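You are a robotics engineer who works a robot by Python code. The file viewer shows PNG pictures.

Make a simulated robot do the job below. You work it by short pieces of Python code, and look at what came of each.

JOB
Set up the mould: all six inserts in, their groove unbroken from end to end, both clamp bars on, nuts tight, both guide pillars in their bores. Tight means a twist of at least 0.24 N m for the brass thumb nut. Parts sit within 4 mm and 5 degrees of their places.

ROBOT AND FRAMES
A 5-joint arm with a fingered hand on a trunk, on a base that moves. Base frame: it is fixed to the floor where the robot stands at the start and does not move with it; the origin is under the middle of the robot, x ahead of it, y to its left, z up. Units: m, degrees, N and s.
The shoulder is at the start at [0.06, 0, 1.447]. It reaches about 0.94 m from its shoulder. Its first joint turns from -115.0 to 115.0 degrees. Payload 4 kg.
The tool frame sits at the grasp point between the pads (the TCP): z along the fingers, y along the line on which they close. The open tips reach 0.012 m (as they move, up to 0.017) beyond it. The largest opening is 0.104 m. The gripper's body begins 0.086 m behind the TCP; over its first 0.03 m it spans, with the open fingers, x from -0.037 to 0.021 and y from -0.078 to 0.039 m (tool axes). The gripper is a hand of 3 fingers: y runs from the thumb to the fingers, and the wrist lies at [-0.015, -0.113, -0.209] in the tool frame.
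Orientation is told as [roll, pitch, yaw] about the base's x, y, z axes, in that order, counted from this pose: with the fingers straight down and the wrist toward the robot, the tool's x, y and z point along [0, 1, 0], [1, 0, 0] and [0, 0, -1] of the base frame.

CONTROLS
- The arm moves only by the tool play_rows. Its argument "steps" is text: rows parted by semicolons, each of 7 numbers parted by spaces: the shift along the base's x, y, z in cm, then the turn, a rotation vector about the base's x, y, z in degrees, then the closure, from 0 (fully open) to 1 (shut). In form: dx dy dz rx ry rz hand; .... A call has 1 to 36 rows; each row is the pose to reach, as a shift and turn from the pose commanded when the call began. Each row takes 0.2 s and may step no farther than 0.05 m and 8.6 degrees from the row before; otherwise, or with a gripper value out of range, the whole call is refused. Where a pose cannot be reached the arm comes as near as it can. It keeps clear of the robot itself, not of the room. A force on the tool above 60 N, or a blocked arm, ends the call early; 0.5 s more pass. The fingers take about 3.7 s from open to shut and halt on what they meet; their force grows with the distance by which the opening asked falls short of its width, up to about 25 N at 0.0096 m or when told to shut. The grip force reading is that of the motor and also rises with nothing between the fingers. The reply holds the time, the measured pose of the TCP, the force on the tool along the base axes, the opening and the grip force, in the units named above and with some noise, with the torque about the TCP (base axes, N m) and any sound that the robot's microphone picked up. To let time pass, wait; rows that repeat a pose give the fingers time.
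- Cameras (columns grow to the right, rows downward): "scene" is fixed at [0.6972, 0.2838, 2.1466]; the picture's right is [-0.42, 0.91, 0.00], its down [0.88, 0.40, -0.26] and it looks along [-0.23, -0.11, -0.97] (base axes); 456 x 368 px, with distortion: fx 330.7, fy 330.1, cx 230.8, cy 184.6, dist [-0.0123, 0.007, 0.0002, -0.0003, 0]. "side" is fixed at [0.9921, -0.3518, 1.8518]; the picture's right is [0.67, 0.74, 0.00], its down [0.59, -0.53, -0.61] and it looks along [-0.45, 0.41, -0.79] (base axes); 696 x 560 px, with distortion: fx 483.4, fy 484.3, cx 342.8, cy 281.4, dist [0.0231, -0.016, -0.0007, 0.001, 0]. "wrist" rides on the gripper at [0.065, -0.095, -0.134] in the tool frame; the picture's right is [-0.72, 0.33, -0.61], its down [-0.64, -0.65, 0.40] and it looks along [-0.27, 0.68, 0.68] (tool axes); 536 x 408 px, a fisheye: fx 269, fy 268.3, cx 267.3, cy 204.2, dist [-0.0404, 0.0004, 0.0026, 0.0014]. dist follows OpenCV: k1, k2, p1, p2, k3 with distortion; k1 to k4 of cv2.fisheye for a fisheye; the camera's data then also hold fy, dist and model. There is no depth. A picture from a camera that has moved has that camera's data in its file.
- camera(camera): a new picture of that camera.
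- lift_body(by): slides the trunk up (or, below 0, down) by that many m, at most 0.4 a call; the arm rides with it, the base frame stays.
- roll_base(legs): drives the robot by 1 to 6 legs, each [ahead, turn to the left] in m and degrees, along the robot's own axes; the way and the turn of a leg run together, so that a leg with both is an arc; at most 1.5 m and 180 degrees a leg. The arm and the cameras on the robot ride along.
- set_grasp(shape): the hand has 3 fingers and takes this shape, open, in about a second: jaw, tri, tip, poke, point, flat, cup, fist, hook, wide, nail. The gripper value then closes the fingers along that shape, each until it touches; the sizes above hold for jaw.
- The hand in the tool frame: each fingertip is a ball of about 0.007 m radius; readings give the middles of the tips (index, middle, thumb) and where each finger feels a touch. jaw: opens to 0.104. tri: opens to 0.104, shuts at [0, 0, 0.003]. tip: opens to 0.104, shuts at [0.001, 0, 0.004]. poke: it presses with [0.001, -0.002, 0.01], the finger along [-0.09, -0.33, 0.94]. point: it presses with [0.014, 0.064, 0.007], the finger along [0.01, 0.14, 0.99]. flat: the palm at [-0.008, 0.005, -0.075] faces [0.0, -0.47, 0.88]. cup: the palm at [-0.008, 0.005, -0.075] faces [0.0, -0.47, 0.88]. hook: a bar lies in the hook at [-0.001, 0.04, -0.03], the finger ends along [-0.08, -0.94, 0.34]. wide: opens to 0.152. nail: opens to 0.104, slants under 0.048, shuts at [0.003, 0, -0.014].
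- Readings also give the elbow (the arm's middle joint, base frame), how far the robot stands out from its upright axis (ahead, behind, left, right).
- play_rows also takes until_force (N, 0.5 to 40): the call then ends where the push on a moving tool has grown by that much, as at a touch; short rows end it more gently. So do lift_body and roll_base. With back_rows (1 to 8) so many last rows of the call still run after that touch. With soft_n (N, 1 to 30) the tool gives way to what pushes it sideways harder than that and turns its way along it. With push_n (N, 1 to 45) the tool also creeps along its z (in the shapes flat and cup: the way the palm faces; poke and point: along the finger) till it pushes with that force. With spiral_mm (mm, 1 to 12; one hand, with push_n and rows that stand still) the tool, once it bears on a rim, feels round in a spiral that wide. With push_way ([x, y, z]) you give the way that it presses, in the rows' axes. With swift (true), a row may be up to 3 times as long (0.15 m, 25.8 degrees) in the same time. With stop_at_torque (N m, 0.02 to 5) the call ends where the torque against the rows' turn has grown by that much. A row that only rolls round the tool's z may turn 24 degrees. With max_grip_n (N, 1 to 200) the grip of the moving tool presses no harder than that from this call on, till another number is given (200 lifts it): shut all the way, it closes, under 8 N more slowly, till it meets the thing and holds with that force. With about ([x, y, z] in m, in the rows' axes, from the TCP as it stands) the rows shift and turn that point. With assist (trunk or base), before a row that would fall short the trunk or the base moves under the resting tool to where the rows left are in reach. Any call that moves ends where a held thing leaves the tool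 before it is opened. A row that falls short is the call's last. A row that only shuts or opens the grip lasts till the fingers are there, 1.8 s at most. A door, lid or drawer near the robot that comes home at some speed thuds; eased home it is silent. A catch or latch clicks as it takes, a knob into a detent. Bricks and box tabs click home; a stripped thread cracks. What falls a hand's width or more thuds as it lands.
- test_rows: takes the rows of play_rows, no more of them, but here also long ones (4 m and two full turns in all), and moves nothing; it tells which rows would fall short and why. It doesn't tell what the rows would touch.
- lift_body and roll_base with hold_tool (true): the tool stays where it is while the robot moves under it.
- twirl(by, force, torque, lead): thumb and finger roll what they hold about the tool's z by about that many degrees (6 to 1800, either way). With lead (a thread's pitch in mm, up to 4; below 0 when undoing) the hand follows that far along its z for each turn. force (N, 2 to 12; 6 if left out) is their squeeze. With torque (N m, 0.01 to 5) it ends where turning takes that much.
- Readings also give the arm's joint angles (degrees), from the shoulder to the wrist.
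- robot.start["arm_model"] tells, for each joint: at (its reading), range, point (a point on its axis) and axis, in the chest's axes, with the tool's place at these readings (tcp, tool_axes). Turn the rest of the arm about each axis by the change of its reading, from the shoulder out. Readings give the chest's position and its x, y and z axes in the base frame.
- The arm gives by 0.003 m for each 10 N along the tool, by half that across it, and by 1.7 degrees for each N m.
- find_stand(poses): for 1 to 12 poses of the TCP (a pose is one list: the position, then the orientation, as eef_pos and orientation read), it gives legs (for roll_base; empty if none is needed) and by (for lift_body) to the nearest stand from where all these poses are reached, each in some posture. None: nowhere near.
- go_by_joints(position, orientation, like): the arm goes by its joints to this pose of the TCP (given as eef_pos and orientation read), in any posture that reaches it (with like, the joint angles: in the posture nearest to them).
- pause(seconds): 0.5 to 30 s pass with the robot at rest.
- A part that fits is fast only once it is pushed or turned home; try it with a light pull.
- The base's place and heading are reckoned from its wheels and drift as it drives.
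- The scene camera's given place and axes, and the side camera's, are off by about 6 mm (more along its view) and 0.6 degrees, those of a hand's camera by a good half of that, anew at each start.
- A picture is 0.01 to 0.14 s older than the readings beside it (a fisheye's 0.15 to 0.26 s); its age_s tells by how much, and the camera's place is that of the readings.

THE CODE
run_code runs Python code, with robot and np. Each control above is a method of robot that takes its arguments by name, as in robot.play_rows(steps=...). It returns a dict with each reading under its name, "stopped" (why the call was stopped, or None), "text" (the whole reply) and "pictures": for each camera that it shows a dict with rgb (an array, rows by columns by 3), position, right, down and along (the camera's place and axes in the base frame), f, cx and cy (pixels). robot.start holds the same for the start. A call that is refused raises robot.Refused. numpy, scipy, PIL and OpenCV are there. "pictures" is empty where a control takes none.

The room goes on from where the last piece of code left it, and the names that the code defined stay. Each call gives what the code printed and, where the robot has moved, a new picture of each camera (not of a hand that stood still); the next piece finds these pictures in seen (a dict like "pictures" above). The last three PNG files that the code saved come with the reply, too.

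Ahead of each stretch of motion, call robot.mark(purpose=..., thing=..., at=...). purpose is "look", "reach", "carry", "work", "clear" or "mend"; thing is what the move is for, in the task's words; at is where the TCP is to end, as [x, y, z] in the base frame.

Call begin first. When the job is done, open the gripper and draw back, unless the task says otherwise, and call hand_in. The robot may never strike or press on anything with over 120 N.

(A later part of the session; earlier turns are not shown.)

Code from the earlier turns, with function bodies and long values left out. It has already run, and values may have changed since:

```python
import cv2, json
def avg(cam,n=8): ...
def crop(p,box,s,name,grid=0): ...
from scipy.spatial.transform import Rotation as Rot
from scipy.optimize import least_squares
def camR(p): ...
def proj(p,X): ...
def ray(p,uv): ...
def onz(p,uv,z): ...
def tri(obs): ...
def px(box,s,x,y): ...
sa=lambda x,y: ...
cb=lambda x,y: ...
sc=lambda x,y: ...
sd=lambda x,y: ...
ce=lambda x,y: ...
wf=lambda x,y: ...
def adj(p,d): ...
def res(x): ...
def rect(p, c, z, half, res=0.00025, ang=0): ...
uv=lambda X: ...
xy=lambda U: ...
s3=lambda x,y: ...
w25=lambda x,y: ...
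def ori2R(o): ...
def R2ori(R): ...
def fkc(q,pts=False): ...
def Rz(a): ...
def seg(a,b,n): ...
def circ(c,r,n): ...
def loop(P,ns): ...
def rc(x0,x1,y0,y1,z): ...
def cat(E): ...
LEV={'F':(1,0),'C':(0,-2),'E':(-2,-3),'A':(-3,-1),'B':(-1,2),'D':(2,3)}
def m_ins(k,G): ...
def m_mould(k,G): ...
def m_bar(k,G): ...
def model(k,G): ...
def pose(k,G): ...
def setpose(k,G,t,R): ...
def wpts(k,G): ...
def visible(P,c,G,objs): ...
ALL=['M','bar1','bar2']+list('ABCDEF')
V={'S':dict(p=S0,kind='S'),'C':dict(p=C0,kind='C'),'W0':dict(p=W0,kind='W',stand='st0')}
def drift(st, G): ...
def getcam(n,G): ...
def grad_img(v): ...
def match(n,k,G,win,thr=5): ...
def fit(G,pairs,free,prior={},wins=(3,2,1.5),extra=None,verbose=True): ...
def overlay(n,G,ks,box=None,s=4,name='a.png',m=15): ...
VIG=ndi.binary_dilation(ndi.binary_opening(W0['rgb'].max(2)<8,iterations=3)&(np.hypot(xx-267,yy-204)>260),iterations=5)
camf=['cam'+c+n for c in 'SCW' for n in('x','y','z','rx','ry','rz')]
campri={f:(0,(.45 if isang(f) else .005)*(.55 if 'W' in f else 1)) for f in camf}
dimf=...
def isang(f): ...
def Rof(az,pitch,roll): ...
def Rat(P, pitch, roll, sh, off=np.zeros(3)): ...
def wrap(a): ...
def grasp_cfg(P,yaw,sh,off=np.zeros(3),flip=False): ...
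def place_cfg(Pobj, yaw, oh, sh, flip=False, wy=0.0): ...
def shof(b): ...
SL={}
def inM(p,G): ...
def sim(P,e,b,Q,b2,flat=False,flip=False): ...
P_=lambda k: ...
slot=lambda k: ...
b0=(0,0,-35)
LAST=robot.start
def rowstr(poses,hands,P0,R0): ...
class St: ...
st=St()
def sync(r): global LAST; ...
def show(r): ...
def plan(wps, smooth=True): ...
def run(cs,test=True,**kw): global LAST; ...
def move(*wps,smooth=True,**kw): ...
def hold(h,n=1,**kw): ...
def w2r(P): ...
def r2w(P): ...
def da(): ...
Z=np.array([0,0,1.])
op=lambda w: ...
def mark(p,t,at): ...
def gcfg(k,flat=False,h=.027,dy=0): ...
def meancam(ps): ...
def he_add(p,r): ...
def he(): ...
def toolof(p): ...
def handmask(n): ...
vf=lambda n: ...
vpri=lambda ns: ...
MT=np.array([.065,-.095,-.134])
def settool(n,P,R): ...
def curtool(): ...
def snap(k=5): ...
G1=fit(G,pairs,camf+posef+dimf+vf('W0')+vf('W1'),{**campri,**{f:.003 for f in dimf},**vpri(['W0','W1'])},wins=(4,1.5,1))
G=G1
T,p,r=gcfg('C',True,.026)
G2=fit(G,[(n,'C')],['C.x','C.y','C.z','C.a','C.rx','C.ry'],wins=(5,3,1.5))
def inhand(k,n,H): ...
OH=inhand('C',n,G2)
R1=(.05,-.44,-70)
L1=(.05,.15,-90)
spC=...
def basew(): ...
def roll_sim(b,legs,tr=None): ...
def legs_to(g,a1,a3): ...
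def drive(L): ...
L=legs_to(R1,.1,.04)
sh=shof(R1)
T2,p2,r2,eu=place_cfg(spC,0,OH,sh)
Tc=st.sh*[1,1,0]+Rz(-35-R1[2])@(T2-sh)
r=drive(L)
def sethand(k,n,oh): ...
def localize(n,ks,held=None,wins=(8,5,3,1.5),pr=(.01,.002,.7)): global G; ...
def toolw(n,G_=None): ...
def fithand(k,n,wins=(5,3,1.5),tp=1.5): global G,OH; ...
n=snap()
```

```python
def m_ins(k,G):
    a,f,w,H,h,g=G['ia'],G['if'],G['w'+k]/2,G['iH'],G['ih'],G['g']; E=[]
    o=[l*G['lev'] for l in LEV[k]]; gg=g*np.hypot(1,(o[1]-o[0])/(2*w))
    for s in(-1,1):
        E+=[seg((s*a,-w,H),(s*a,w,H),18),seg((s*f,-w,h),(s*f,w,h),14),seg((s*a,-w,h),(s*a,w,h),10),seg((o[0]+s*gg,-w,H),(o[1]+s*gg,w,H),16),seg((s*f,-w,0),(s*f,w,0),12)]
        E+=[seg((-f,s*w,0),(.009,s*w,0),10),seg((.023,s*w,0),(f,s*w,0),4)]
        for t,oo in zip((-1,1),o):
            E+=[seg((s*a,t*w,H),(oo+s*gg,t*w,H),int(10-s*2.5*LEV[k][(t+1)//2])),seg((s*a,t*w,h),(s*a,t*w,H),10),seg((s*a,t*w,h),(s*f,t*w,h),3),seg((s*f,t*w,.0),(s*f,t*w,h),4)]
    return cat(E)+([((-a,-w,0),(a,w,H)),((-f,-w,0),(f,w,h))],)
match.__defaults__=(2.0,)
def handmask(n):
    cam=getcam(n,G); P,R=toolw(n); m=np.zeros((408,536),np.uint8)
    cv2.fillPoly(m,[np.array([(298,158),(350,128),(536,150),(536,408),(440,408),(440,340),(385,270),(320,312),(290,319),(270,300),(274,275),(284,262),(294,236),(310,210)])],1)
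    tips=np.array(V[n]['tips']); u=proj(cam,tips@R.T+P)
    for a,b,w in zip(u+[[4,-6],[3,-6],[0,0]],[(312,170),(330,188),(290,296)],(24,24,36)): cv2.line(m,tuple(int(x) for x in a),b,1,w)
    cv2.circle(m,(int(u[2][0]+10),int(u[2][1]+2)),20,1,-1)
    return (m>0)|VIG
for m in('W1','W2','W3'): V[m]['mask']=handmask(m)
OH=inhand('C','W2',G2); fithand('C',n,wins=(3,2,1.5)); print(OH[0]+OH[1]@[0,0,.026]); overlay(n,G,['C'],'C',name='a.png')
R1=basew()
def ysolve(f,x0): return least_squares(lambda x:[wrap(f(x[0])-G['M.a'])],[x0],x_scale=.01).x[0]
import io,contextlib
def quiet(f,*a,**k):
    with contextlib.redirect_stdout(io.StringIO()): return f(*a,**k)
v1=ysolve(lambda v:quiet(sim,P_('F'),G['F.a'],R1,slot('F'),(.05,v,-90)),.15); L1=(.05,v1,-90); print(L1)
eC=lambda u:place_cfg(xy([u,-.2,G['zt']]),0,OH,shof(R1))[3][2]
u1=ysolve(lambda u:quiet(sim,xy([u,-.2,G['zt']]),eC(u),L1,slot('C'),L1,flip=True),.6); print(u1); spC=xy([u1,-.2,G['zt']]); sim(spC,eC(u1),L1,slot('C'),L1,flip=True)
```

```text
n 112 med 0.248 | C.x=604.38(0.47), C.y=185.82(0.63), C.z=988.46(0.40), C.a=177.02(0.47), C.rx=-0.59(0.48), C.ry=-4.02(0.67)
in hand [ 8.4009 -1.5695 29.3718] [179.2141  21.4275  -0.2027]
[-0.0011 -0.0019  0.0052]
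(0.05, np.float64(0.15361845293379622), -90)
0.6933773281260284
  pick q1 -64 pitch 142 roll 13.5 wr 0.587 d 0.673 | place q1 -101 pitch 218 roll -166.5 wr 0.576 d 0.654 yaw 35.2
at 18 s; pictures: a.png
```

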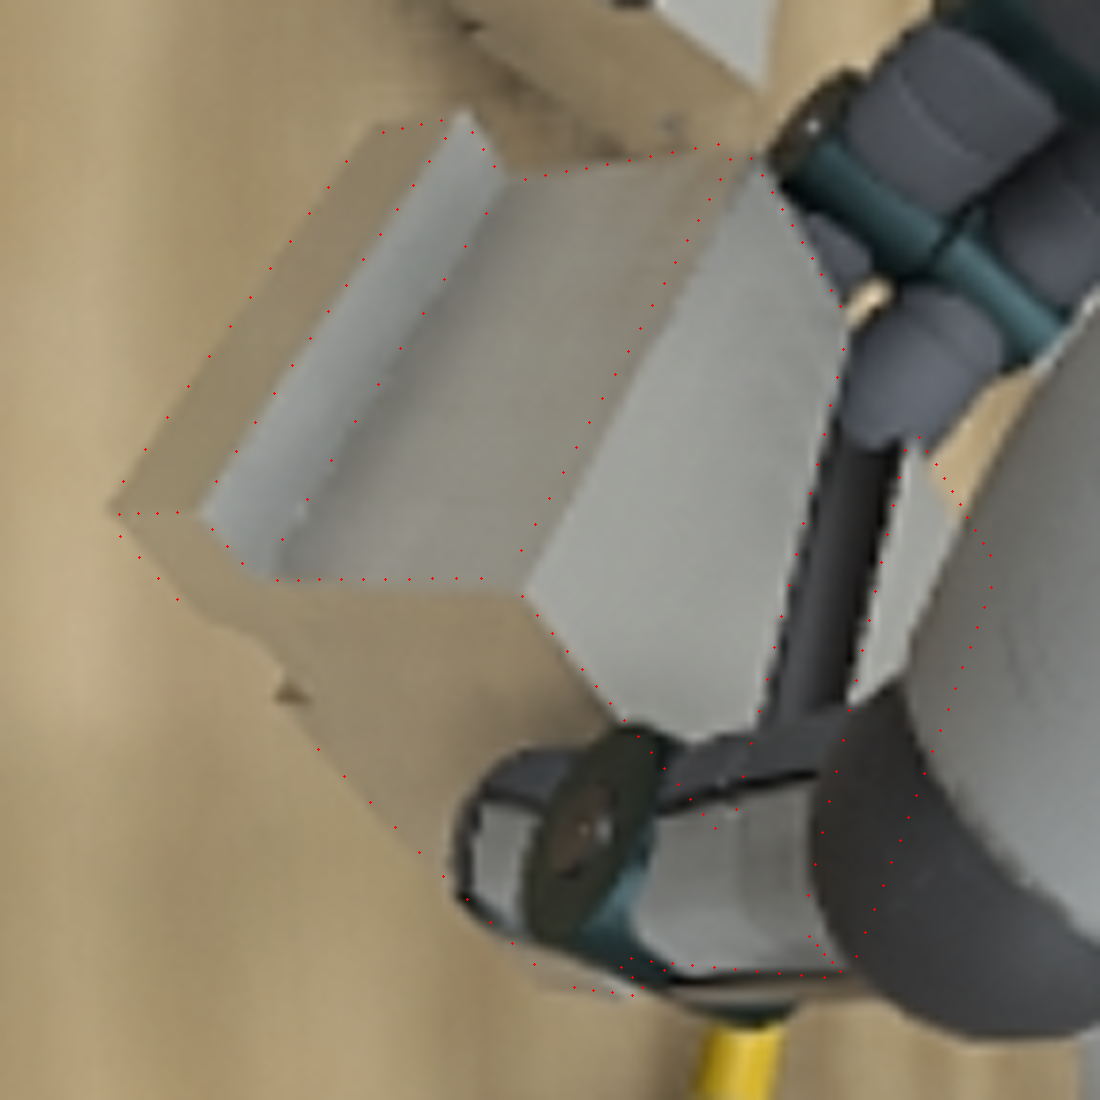

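```python
def model(k,G):
    k=k.split('#')[0]; return (m_mould if k=='M' else m_bar if k.startswith('bar') else m_ins)(k,G)
def alias(k,tag,H,full=True):
    for s in('.x','.y','.a')+(('.z','.rx','.ry') if full else ()): G[k+'#'+tag+s]=H.get(k+s,H['zt'] if s=='.z' else 0)
    return k+'#'+tag
alias('C','0',G1,False); alias('C','2',G2,False); sethand('C',n,inhand('C','W2',G2)); alias('C','3',G)
ALL0=[k if k!='C' else 'C#0' for k in ALL]
for m in('S','C','W0','W1'): V[m]['objs']=ALL0
V['W2']['objs']=['B','C#2']; V['W3']['objs']=['M','A','B','bar1','C#3']
P3=lambda k:[k+s for s in('.x','.y','.a')]; P6=lambda k:[k+s for s in('.x','.y','.z','.a','.rx','.ry')]
GP=[(m,k) for m in('S','C','W0') for k in ALL0]+[('W1','B'),('W1','C#0'),('W2','B'),('W2','C#2')]+[('W3',k) for k in V['W3']['objs']]
GV=['W0','W1','W2','W3']
GF=sum([P3(k) for k in ALL0+['C#2']],[])+P6('C#3')+['M.z','zt','st1x','st1y','st1a']
G['st1z']=0; G['zt']-=.002; G['ih']+=.002; G['iH']+=.002; G['bart']+=.001; G['C#3.z']-=.002
G=fit(G,GP,camf+GF+dimf+sum([vf(m) for m in GV],[]),{**campri,**{f:.003 for f in dimf},**vpri(GV)},wins=(3,1.5,1))
overlay('W3',G,['C#3'],'C#3',name='a.png'); overlay('W2',G,['B'],'B',name='b.png'); overlay('W0',G,['bar1'],'bar1',name='c.png')
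```

```text
n 6015 med 0.131 | camSx=-0.54(2.90), camSy=3.73(2.55), camSz=0.35(2.62), camSrx=-0.21(0.06), camSry=-0.21(0.08), camSrz=0.05(0.14), camCx=0.39(3.16), camCy=2.80(2.62), camCz=-0.05(2.75), camCrx=-0.09(0.11), camCry=-0.20(0.14), camCrz=0.10(0.15), camWx=0.25(1.53), camWy=3.16(1.32), camWz=-0.21(2.10), camWrx=-0.20(0.13), camWry=-0.27(0.10), camWrz=-0.05(0.11), M.x=284.64(1.28), M.y=469.24(1.10), M.a=35.11(0.15), bar1.x=440.30(1.59), bar1.y=94.98(1.25), bar1.a=40.54(0.16), bar2.x=319.47(1.50), bar2.y=710.09(1.34), bar2.a=30.64(0.19), A.x=443.02(1.39), A.y=570.54(1.23), A.a=292.91(0.34), B.x=633.93(1.55), B.y=363.03(1.33), B.a=199.67(0.19), C#0.x=606.97(1.72), C#0.y=186.41(1.45), C#0.a=173.56(1.42), D.x=697.02(1.96), D.y=0.21(1.64), D.a=236.42(0.35), E.x=731.25(2.20), E.y=-125.83(1.83), E.a=253.46(0.38), F.x=652.04(2.31), F.y=-227.53(1.89), F.a=20.55(0.36), C#2.x=683.27(1.72), C#2.y=234.51(1.44), C#2.a=132.33(0.32), C#3.x=601.80(1.72), C#3.y=185.56(1.45), C#3.z=989.47(2.33), C#3.a=176.94(0.38), C#3.rx=-0.60(0.33), C#3.ry=-7.41(0.33), M.z=912.25(2.32), zt=883.14(2.34), st1x=-0.06(1.68), st1y=1.38(1.66), st1a=-0.20(0.17), ia=28.11(0.09), if=36.15(0.11), ih=10.87(0.19), iH=37.04(0.21), g=6.44(0.06), lev=6.07(0.05), wA=43.86(0.28), wB=50.08(0.18), wC=47.34(0.32), wD=36.15(0.32), wE=32.48(0.30), wF=40.41(0.29), mW=74.66(0.21), mL=194.77(0.49), pw=37.45(0.22), pl=125.73(0.62), e0=125.13(0.45), e1=153.81(0.44), ea=28.13(0.16), eh=26.21(0.26), bx=52.24(0.24), by=173.57(0.46), br=9.86(0.15), kx=15.58(0.49), kw=3.41(0.29), kz=-5.63(2.77), barw=18.09(0.09), barl=119.89(0.30), bart=9.15(0.28), barx1=-0.14(0.21), barx2=-0.28(0.41), bary=90.07(0.30), barr=3.93(0.13), W0_x=-0.06(0.49), W0_y=0.02(0.49), W0_z=0.03(0.42), W0_rx=0.10(0.08), W0_ry=0.01(0.09), W0_rz=0.02(0.10), W1_x=-0.10(0.41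), W1_y=0.04(0.41), W1_z=0.04(0.39), W1_rx=-0.02(0.10), W1_ry=-0.02(0.10), W1_rz=-0.01(0.10), W2_x=0.16(0.41), W2_y=-0.12(0.40), W2_z=-0.17(0.38), W2_rx=-0.08(0.09), W2_ry=-0.03(0.10), W2_rz=-0.03(0.10), W3_x=-0.00(0.50), W3_y=0.00(0.50), W3_z=0.09(0.37), W3_rx=-0.02(0.08), W3_ry=0.03(0.09), W3_rz=0.00(0.12)
at 18 s; pictures: a.png, b.png, c.png
```

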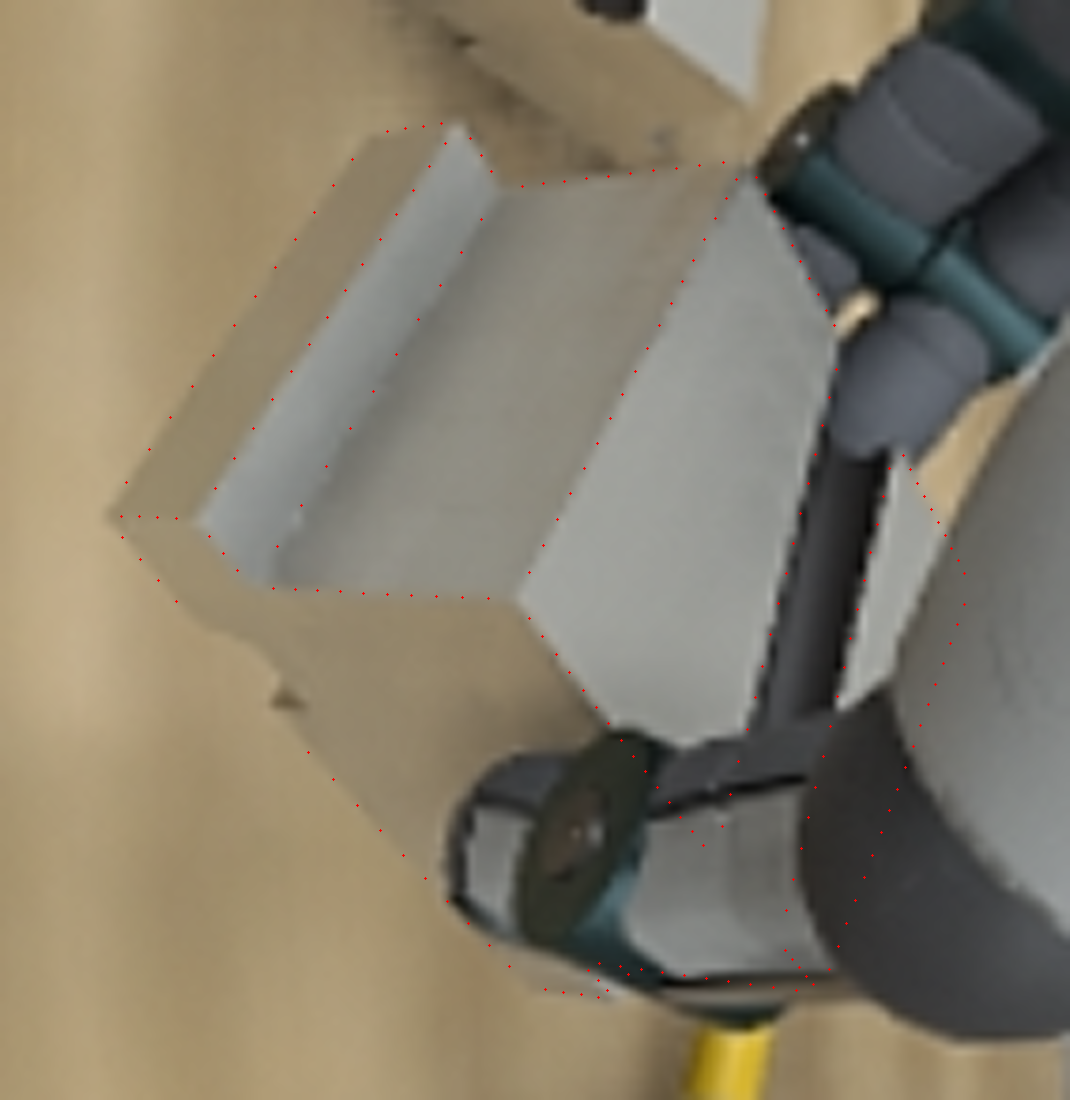

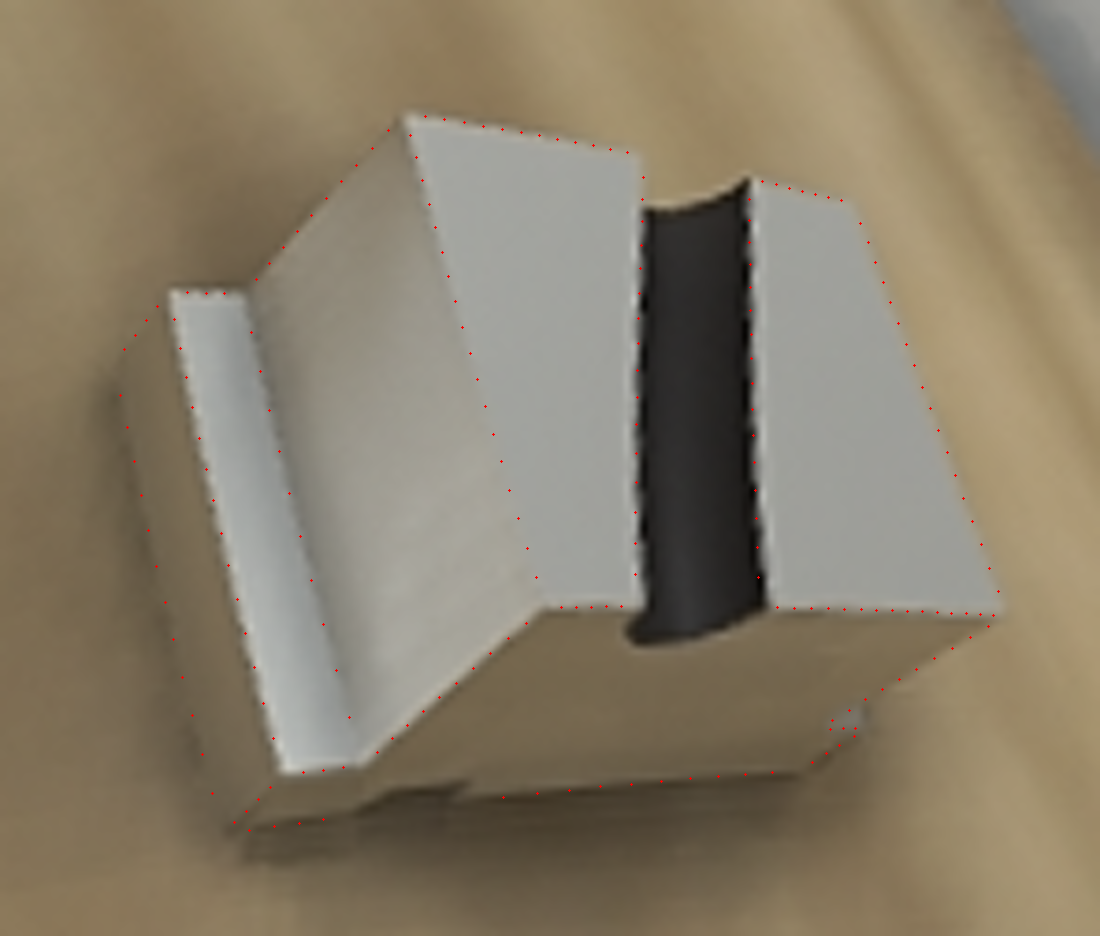

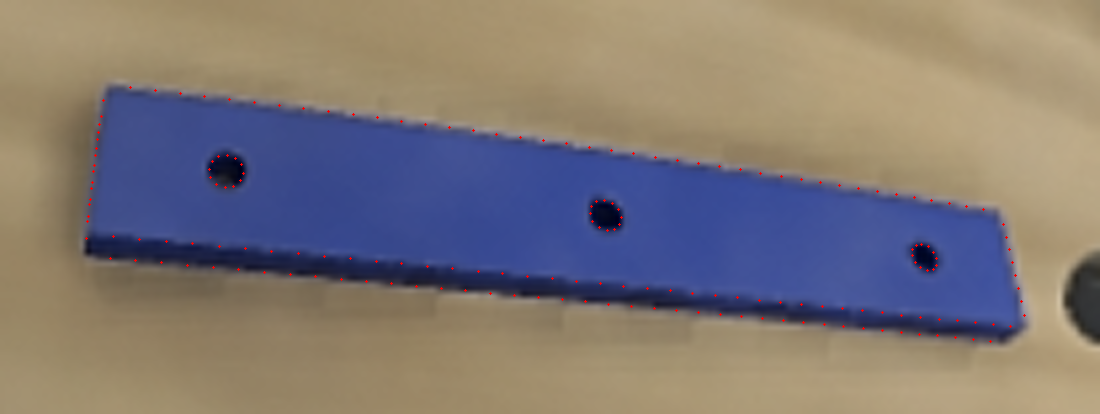

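```python
G.update({'C#0.x':.6838,'C#0.y':.2363,'C#0.a':132.65})
OH=inhand('C#3','W3',G)
spC=xy([.655,-.2,G['zt']]); e=ysolve(lambda e:quiet(sim,spC,e*100,L1,slot('C'),L1,flip=True),1.78)*100; print(e); sim(spC,e,L1,slot('C'),L1,flip=True)
T,p,r,eu=place_cfg(w2r(spC),e-da(),OH,st.sh,wy=10); print(T,p,r,eu)
mark('carry','insert',T)
move((T+.05*Z,p,r,None,.15),(T+.01*Z,None,None,None,.08))
r=move((T-.005*Z,None,None,None,.01),until_force=7,smooth=False)
n=snap(); V[n]['objs']=ALL; localize(n,['B'],'C',wins=(3,1.5),pr=(.001,.001,.1)); fithand('C',n,tp=5); overlay(n,G,['C'],'C',name='a.png')
```

```text
176.42702490753857
  pick q1 -62 pitch 142 roll 13.7 wr 0.553 d 0.642 | place q1 -101 pitch 218 roll -166.3 wr 0.576 d 0.655 yaw 35.1
[0.6526 0.214  0.9123] 137.58634996667948 -30.219715354558616 [ -1.8099  -4.9131 176.6741]
t 20.4 pos [0.6525, 0.2145, 0.9211] ori [-19.8, -1.0, 86.3] F [0.2, 0.3, -2.0] T [0.0, 0.02, 0.05] w 0.0367 g 25.0 stop: None
   > touch: [[0.0054, 0.0208, 0.0041], [-0.0105, 0.0205, 0.0046], [-0.0002, -0.0262, 0.0031]]
   > joints allow a turn about the tool's z of: [0.0, 0.0]
   err mm [-0.1  0.5 -1.2] deg [-0.21  0.06 -0.07]
t 22.3 pos [0.6518, 0.2137, 0.9117] ori [-20.0, -1.0, 86.4] F [-1.1, 1.1, 3.7] T [-0.14, -0.07, -0.06] w 0.0374 g 24.7 stop: None
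   > touch: [[0.006, 0.0221, 0.0033], [-0.0106, 0.0222, 0.0045], [-0.0008, -0.0247, 0.003]]
   > joints allow a turn about the tool's z of: [0.0, 0.0]
   err mm [-0.8 -0.3  4.4] deg [-0.22 -0.14  0.03]
n 199 med 0.13 | st1x=0.61(0.62), st1y=1.22(0.76), st1z=0.93(0.63), st1a=-0.20(0.09), W4_x=0.17(0.46), W4_y=-0.04(0.47), W4_z=0.23(0.46), W4_rx=0.05(0.10), W4_ry=-0.05(0.11), W4_rz=-0.04(0.10)
n 119 med 0.19 | C.x=654.28(0.35), C.y=211.13(0.35), C.z=882.14(0.33), C.a=176.93(0.31), C.rx=-0.61(0.28), C.ry=-0.12(0.42)
in hand [ 7.7228 -3.0836 27.6415] [-179.7391   20.0986   -0.8307]
at 22 s; pictures: scene, wrist, side, a.png
```

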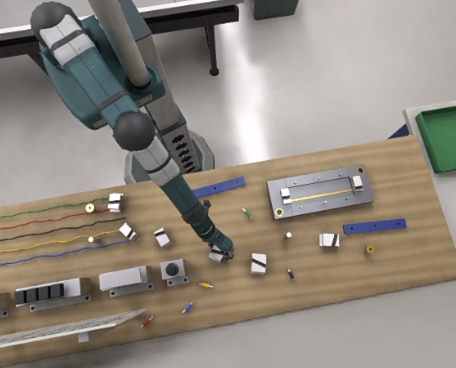

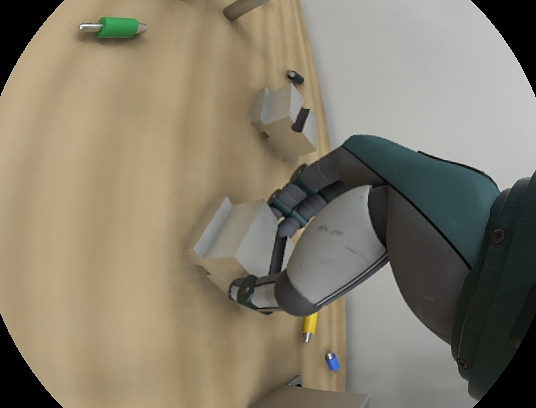

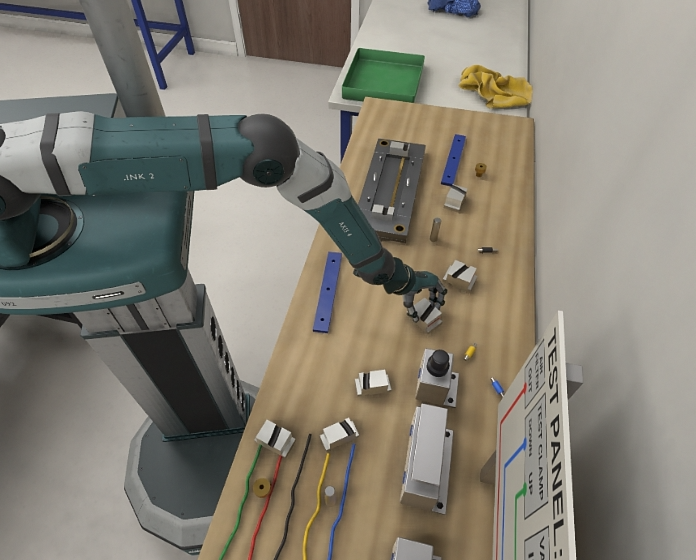

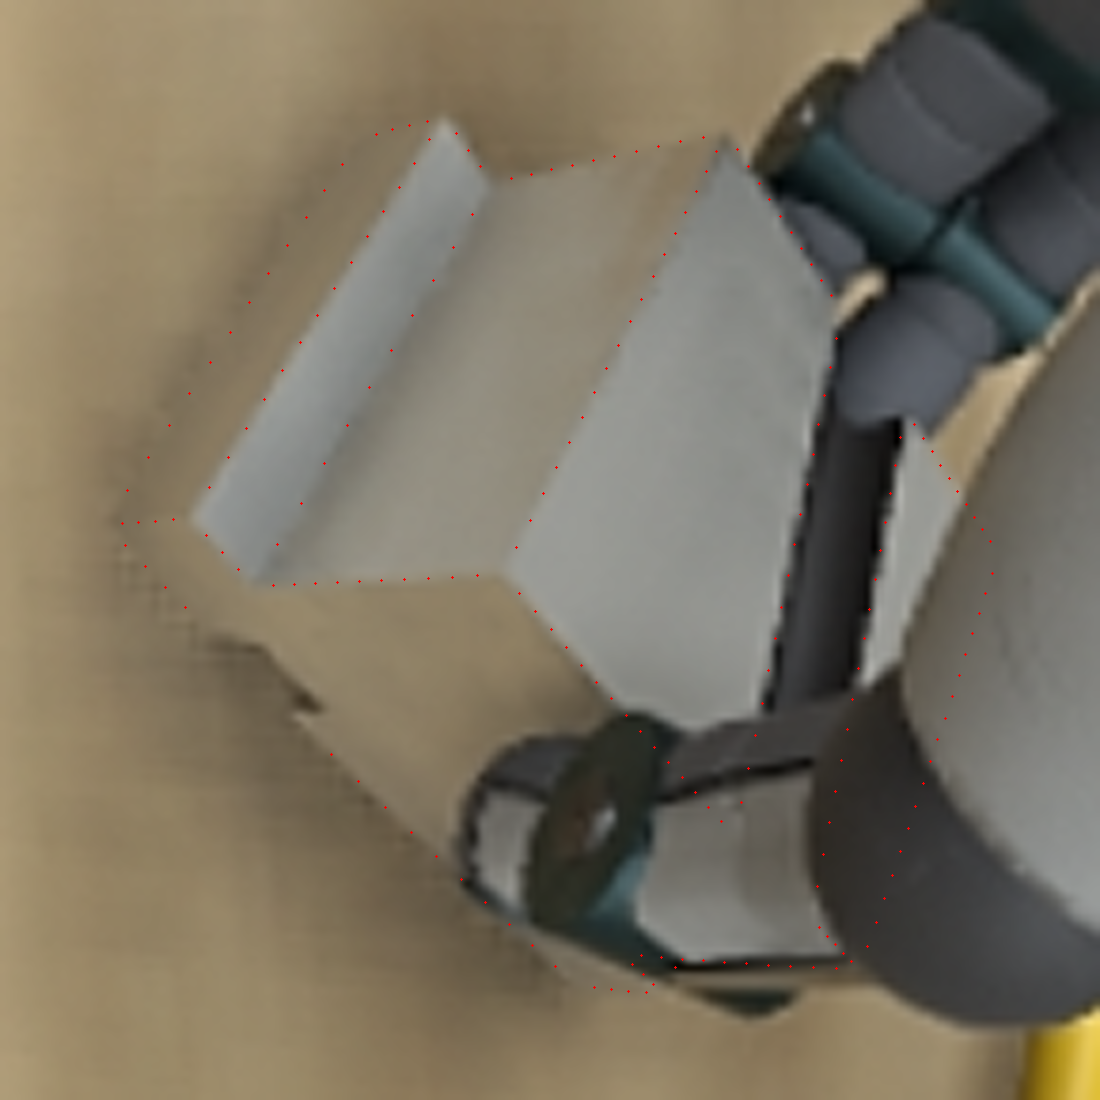

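```python
for s in('.z','.rx','.ry'): G.pop('C'+s)
mark('clear','insert',st.P+.07*Z)
hold(op(.07))
T,p,r=gcfg('F'); print(T,p,r)
mark('reach','insert',T)
move((st.P+.07*Z,None,None,None,.15),(T+.07*Z,p,r,op(.078),.22),(T+.04*Z,None,None,None,.12))
n=snap(); localize(n,['F','D','E'],wins=(4,2,1.5),pr=(.003,.002,.2)); overlay(n,G,['F','D','E','bar1'],(0,0,400,408),3,'a.png')
```

```text
t 24.4 pos [0.653, 0.2131, 0.9102] ori [-19.9, -1.0, 86.3] F [0.4, -0.1, -1.1] T [-0.02, 0.03, 0.0] w 0.071 g 0.1 stop: None
   > mean force: [-0.04, 0.08, -0.33]
   > joints allow a turn about the tool's z of: [0.0, 0.0]
   err mm [ 0.4 -0.9  2.9] deg [-0.21 -0.04 -0.07]
[ 0.653  -0.2252  0.9132] 142.99513947282696 1.0764507892970414
Traceback (most recent call last):
  File "code20", line 7, in <module>
    move((st.P+.07*Z,None,None,None,.15),(T+.07*Z,p,r,op(.078),.22),(T+.04*Z,None,None,None,.12))
    ~~~~^^^^^^^^^^^^^^^^^^^^^^^^^^^^^^^^^^^^^^^^^^^^^^^^^^^^^^^^^^^^^^^^^^^^^^^^^^^^^^^^^^^^^^^^^
  File "code10", line 41, in move
    def move(*wps,smooth=True,**kw): return run(plan(wps,smooth),**kw)
                                            ~~~^^^^^^^^^^^^^^^^^^^^^^^
  File "code10", line 35, in run
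    if not t.startswith('every'): raise RuntimeError(t)
                                  ^^^^^^^^^^^^^^^^^^^^^
RuntimeError: would fall short: row 13, 14, 15, 16 (row 13: the arm would meet the robot's body; short by 0.028 m and 6.0 degrees; another posture of the arm reaches the last pose; with assist the robot looks for a place from which the rows are in reach)
fingertips at the last pose, as now bent (base frame): [[0.689, -0.205, 0.95], [0.695, -0.221, 0.95], [0.612, -0.241, 0.951]]
at 24 s; pictures: scene, wrist, side
```

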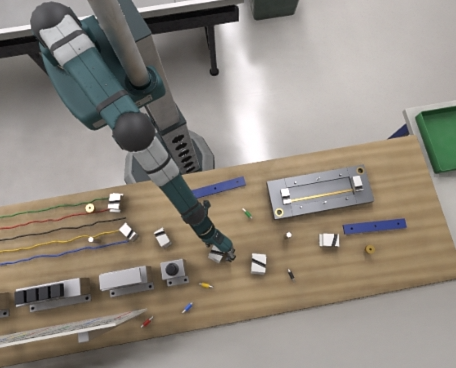

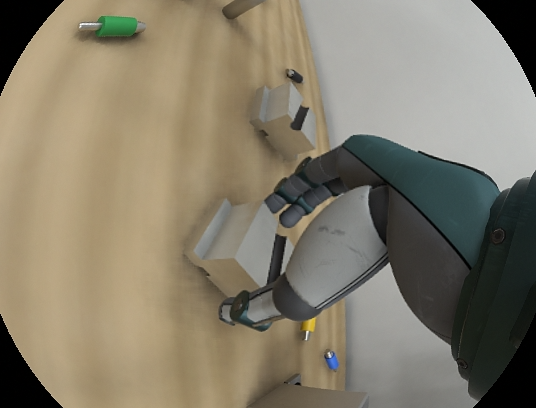

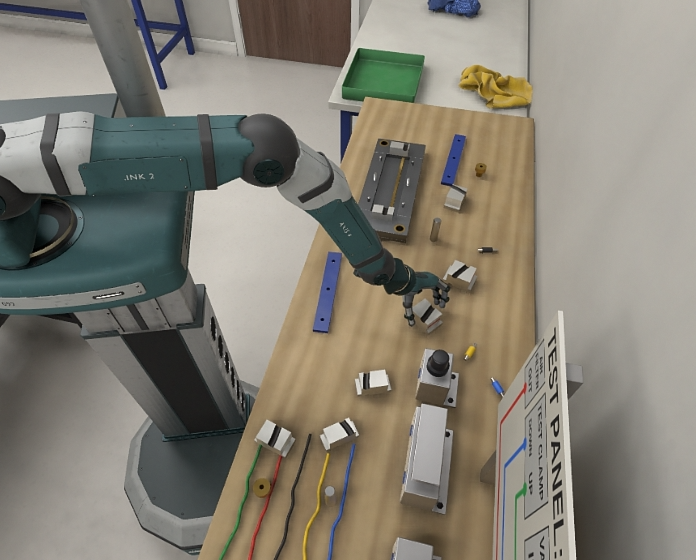

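```python
import re
def tst(*wps,smooth=True):
    c=plan(wps,smooth)[:36]; return robot.test_rows(steps=rowstr([(x[:3],Rat(x[:3],x[3],x[4],st.sh)[0]) for x in c],c[:,5],st.P,st.R))['text'].split('\n')[0][:150]+' /%d'%len(c)
def cmdpos():
    t=robot.test_rows(steps='0 0 0 0 0 0 %.3f'%st.hand)['text']; tb=np.array(json.loads(t[t.index('[['):t.index(']]')+2])); return tb.mean(0)-st.R@np.mean(LAST['fingertips'],0)
print(cmdpos(),st.P)
side=Rz(G['F.a'])@[0,1,0]; out=Rz(G['F.a'])@[1,0,0]
for dz in(0,.01,.02,.03):
    print(dz,tst((st.P+.07*Z,None,None,None,.15),(T+.08*side+.04*out+.05*Z,p,r,op(.078),.22),(T+.045*side+dz*Z,None,None,None,.12),(T+dz*Z,None,None,None,.12)))
```

```text
[0.6518 0.2137 0.9079] [0.6526 0.214  0.9073]
0 every row is in reach /18
0.01 every row is in reach /17
0.02 every row is in reach /17
0.03 every row is in reach /17
at 24 s; pictures: scene, wrist, side
```

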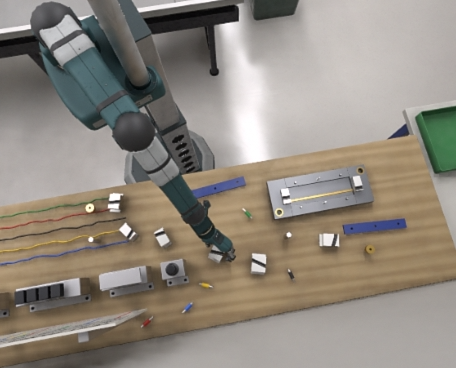

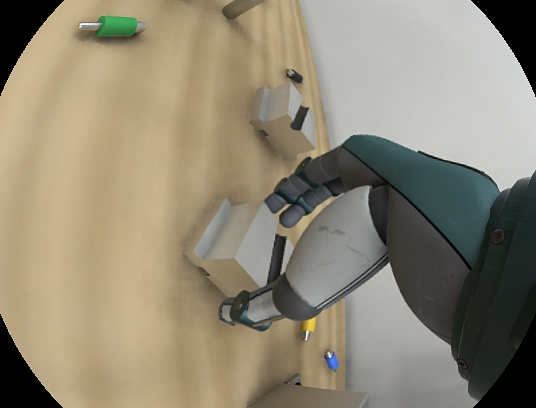

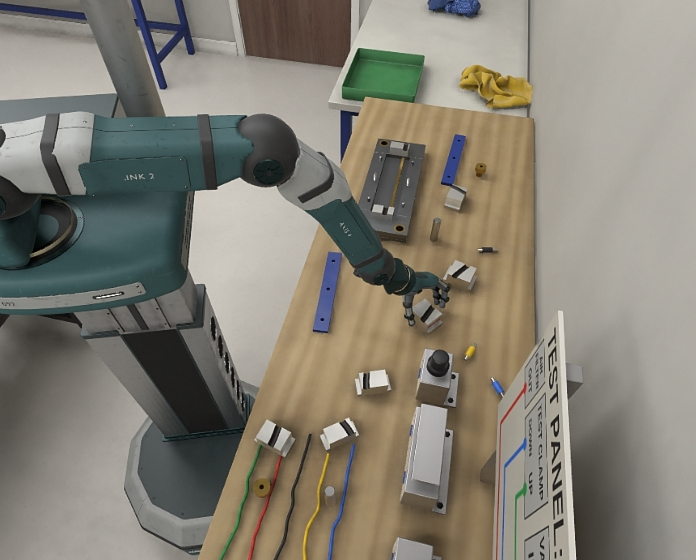

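```python
st.P=cmdpos()
move((st.P+.07*Z,None,None,None,.15),(T+.08*side+.04*out+.05*Z,p,r,op(.078),.22),(T+.045*side+.03*Z,None,None,None,.12),(T+.028*Z,None,None,None,.12))
n=snap(); localize(n,['F','D','E'],wins=(4,2,1.5),pr=(.003,.002,.2)); overlay(n,G,['F','D','E','bar1'],(0,0,400,408),3,'a.png')
```

```text
t 28.3 pos [0.6522, -0.2255, 0.9419] ori [0.6, -0.1, 20.4] F [0.3, -0.9, 0.3] T [-0.01, -0.02, 0.0] w 0.0784 g 0.1 stop: None
   > joints allow a turn about the tool's z of: [0.0, 0.0]
   err mm [-0.8 -0.3  0.7] deg [-0.01 -0.11 -0.35]
n 574 med 0.247 | st1x=-1.71(1.24), st1y=-0.23(0.76), st1z=0.53(0.59), st1a=-0.10(0.10), W5_x=-0.06(0.49), W5_y=-0.04(0.49), W5_z=0.03(0.49), W5_rx=0.05(0.07), W5_ry=0.06(0.09), W5_rz=0.09(0.10)
at 28 s; pictures: scene, wrist, side, a.png
```

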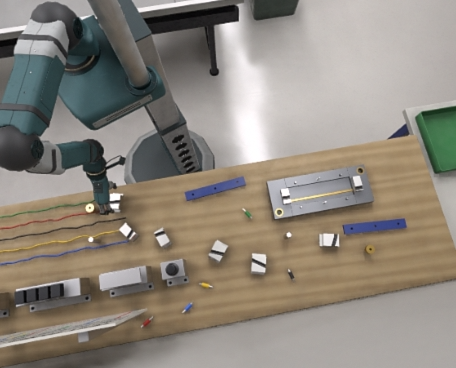

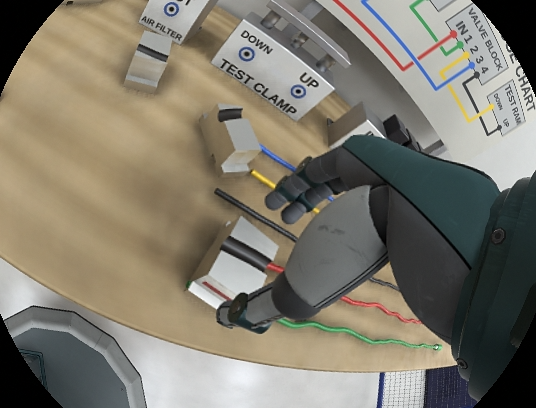

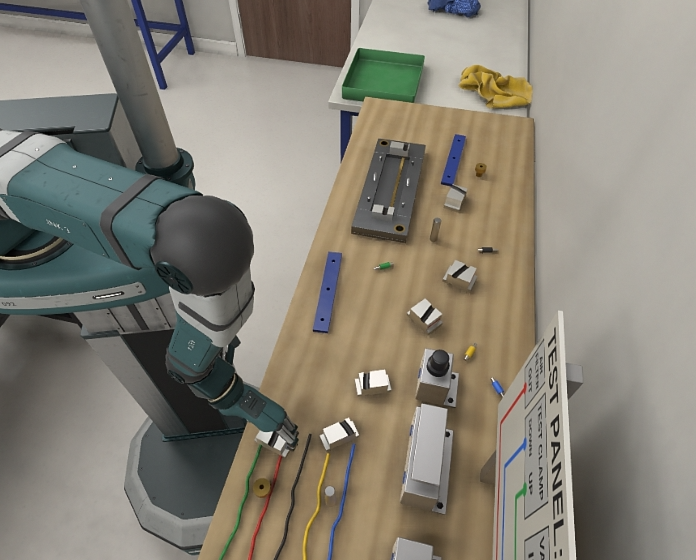

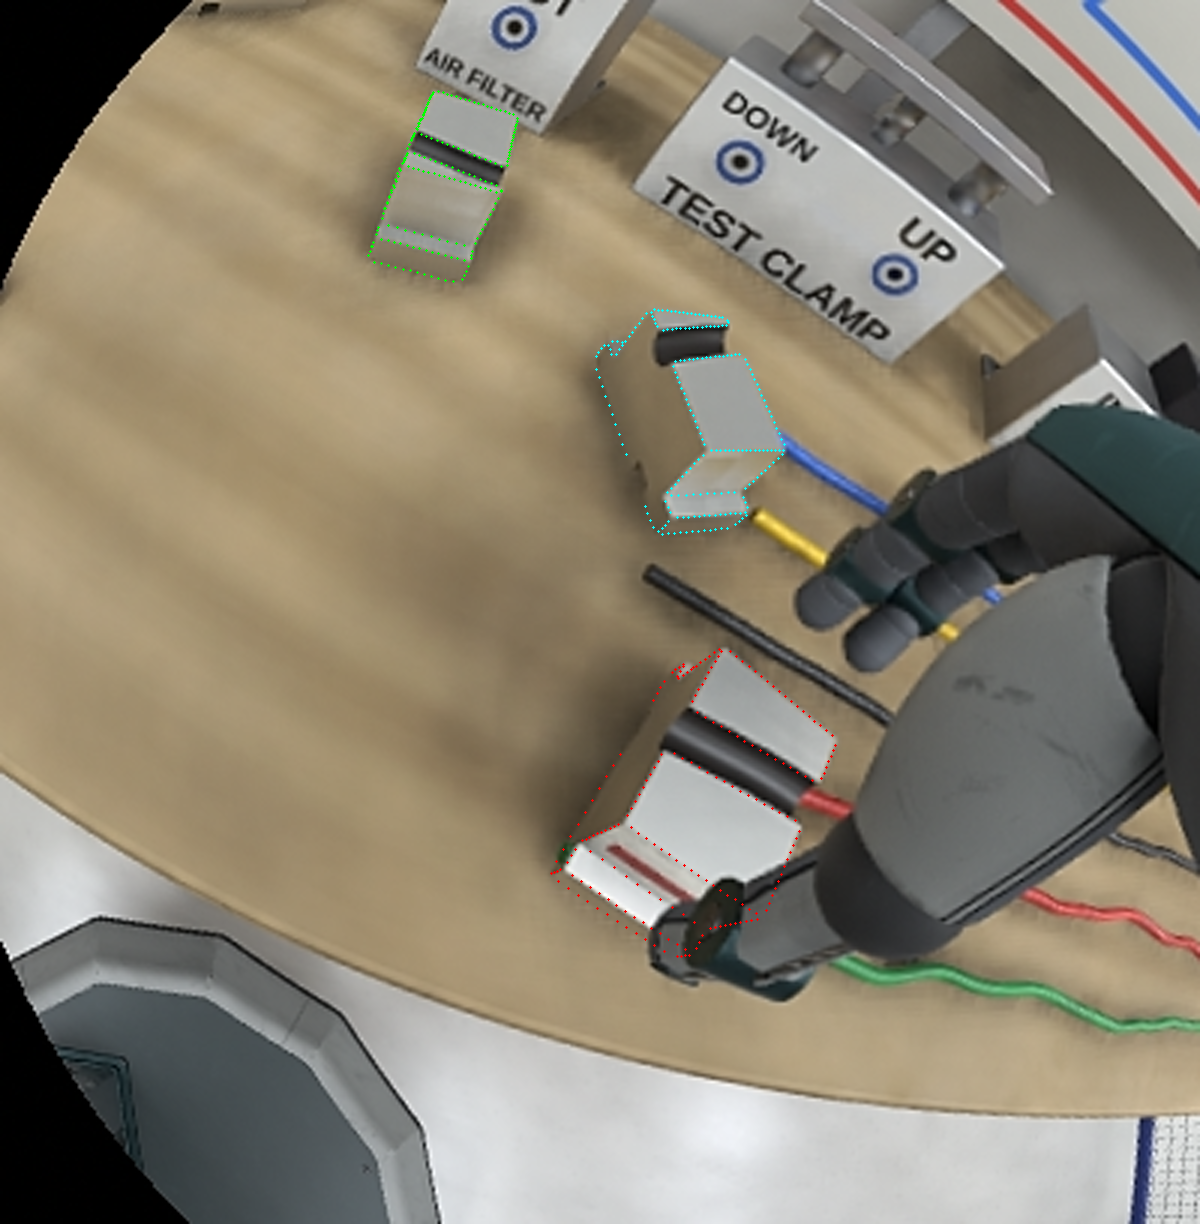

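```python
def refine(k,n,wins=(3,1.5,1)):
    global G
    G=fit(G,[(n,k)],P3(k),wins=wins)
GO=np.array([-.0015,0,.004])
refine('F',n)
T,p,r=gcfg('F',h=.026); print(T,p,r)
move((T,p,r,None,.08))
hold(1,1)
n=snap(); V[n]['objs']=ALL; localize(n,['D','E'],wins=(3,1.5),pr=(.001,.001,.1)); OH=inhand('F',n,G); fithand('F',n,wins=(4,2,1.2)); overlay(n,G,['F'],'F',name='a.png')
for pth in [((st.P+.025*Z,None,None,None,.08),(T+.05*side+.04*out+.055*Z,None,None,None,.15),(w2r(xy([.53,-.34,1.0])),None,None,None,.2))]: print(tst(*pth))
```

```text
n 155 med 0.124 | F.x=652.00(0.08), F.y=-227.53(0.07), F.a=20.91(0.14)
[ 0.6543 -0.2253  0.9126] 142.99811356607444 0.6706320494454019
t 29.4 pos [0.6552, -0.2256, 0.9136] ori [0.2, -0.1, 21.1] F [-0.6, 0.8, 0.5] T [-0.02, 0.03, 0.02] w 0.0784 g 0.1 stop: None
   > joints allow a turn about the tool's z of: [0.0, 0.0]
   err mm [ 0.9 -0.3  1. ] deg [-0.15 -0.17  0.09]
t 31.5 pos [0.6553, -0.2256, 0.9137] ori [0.2, 0.0, 21.1] F [0.4, -0.1, -0.5] T [0.0, 0.05, -0.01] w 0.0466 g 24.9 stop: None
   > mean force: [0.16, 0.05, 0.07]
   > touch: [[0.0054, 0.0261, 0.0036], [-0.0115, 0.027, 0.0036], [0.0002, -0.0293, 0.0026]]
   > joints allow a turn about the tool's z of: [0.0, 0.0]
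   err mm [ 1.  -0.3  1.1] deg [-0.19 -0.07  0.09]
n 415 med 0.213 | st1x=-0.76(0.72), st1y=-0.43(0.61), st1z=-0.30(0.54), st1a=-0.08(0.06), W6_x=0.24(0.47), W6_y=-0.05(0.46), W6_z=-0.07(0.45), W6_rx=-0.01(0.07), W6_ry=0.01(0.10), W6_rz=-0.12(0.08)
n 119 med 0.226 | F.x=650.57(0.38), F.y=-227.71(0.22), F.z=885.29(0.51), F.a=20.68(0.20), F.rx=-0.18(0.33), F.ry=-0.68(0.44)
in hand [-0.1323 -2.8685 27.4791] [179.5173   0.6955  90.1653]
every row is in reach /11
at 32 s; pictures: scene, wrist, side, a.png
```

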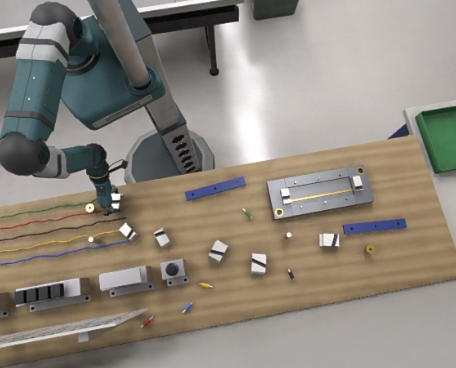

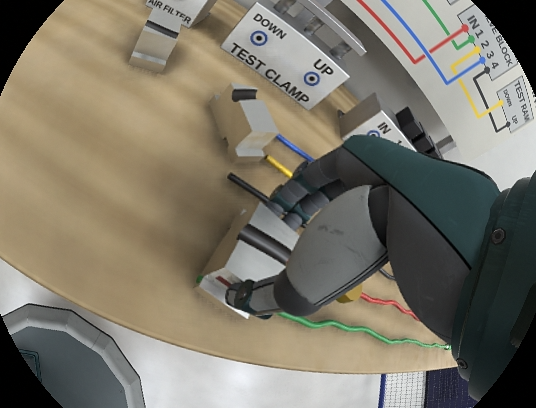

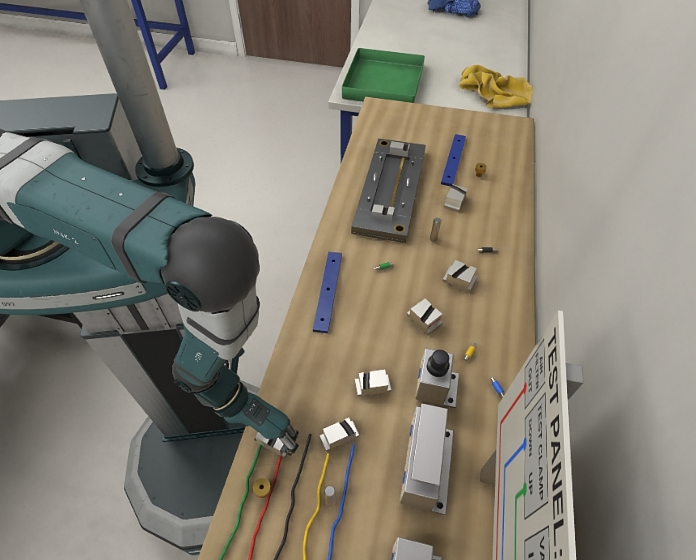

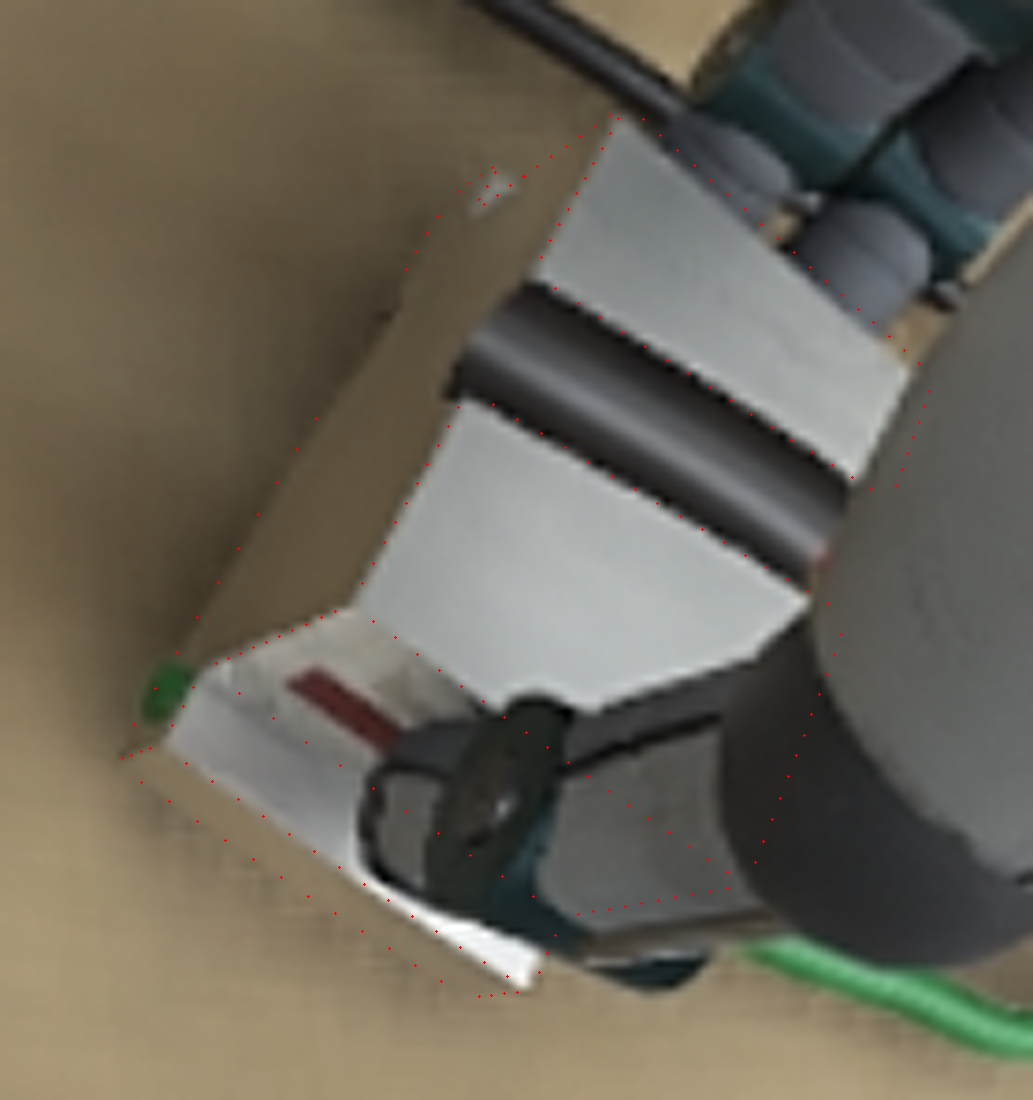

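```python
box,s_=overlay(n,G,['F'],'F',name='a.png')
poly=[px(box[:2],s_,*q) for q in[(1030,180),(900,350),(835,470),(798,590),(745,645),(600,690),(520,680),(480,705),(400,720),(345,800),(350,870),(450,925),(560,975),(650,1005),(760,965),(1000,990)]]
HM=np.zeros((408,536),np.uint8); cv2.fillPoly(HM,[np.round(poly+[(385,270),(440,340),(440,408),(536,408),(536,150),(350,128),(312,160)]).astype(np.int32)],1); HM=(HM>0)
def fithand(k,n,wins=(4,2,1.2),tp=3):
    global G,OH
    m=V[n]['mask']; V[n]['mask']=HM
    sethand(k,n,OH); G=fit(G,[(n,k)],P6(k),{k+'.rx':tp,k+'.ry':tp},wins=wins); OH=inhand(k,n,G); V[n]['mask']=m
    print('in hand',((OH[0]+OH[1]@[0,0,.026])*1e3).round(2),Rot.from_matrix(OH[1]).as_euler('xyz',degrees=True).round(2))
fithand('F',n); overlay(n,G,['F'],'F',name='a.png')
slot=lambda k:inM([0,SL[k],-.011],G)
def stand_for(k,flip,u=.05,h=-90,v0=.2): return (u,ysolve(lambda v:place_cfg(slot(k),0,OH,shof((u,v,h)),flip)[3][2],v0),h)
L1=stand_for('F',False); print(L1)
L=legs_to(L1,-.04,-.0)
```

```text
n 143 med 0.194 | F.x=650.91(0.33), F.y=-227.96(0.18), F.z=883.54(0.34), F.a=20.52(0.17), F.rx=0.13(0.29), F.ry=0.28(0.31)
in hand [-0.42 -2.52  3.23] [179.82  -0.27  90.33]
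(0.05, np.float64(0.15623630466595942), -90)
legs [[-0.04, -20.5], [-0.5585, 0.0], [-0.0, 0.08]] u range 0.049 0.056
at 32 s; pictures: a.png
```

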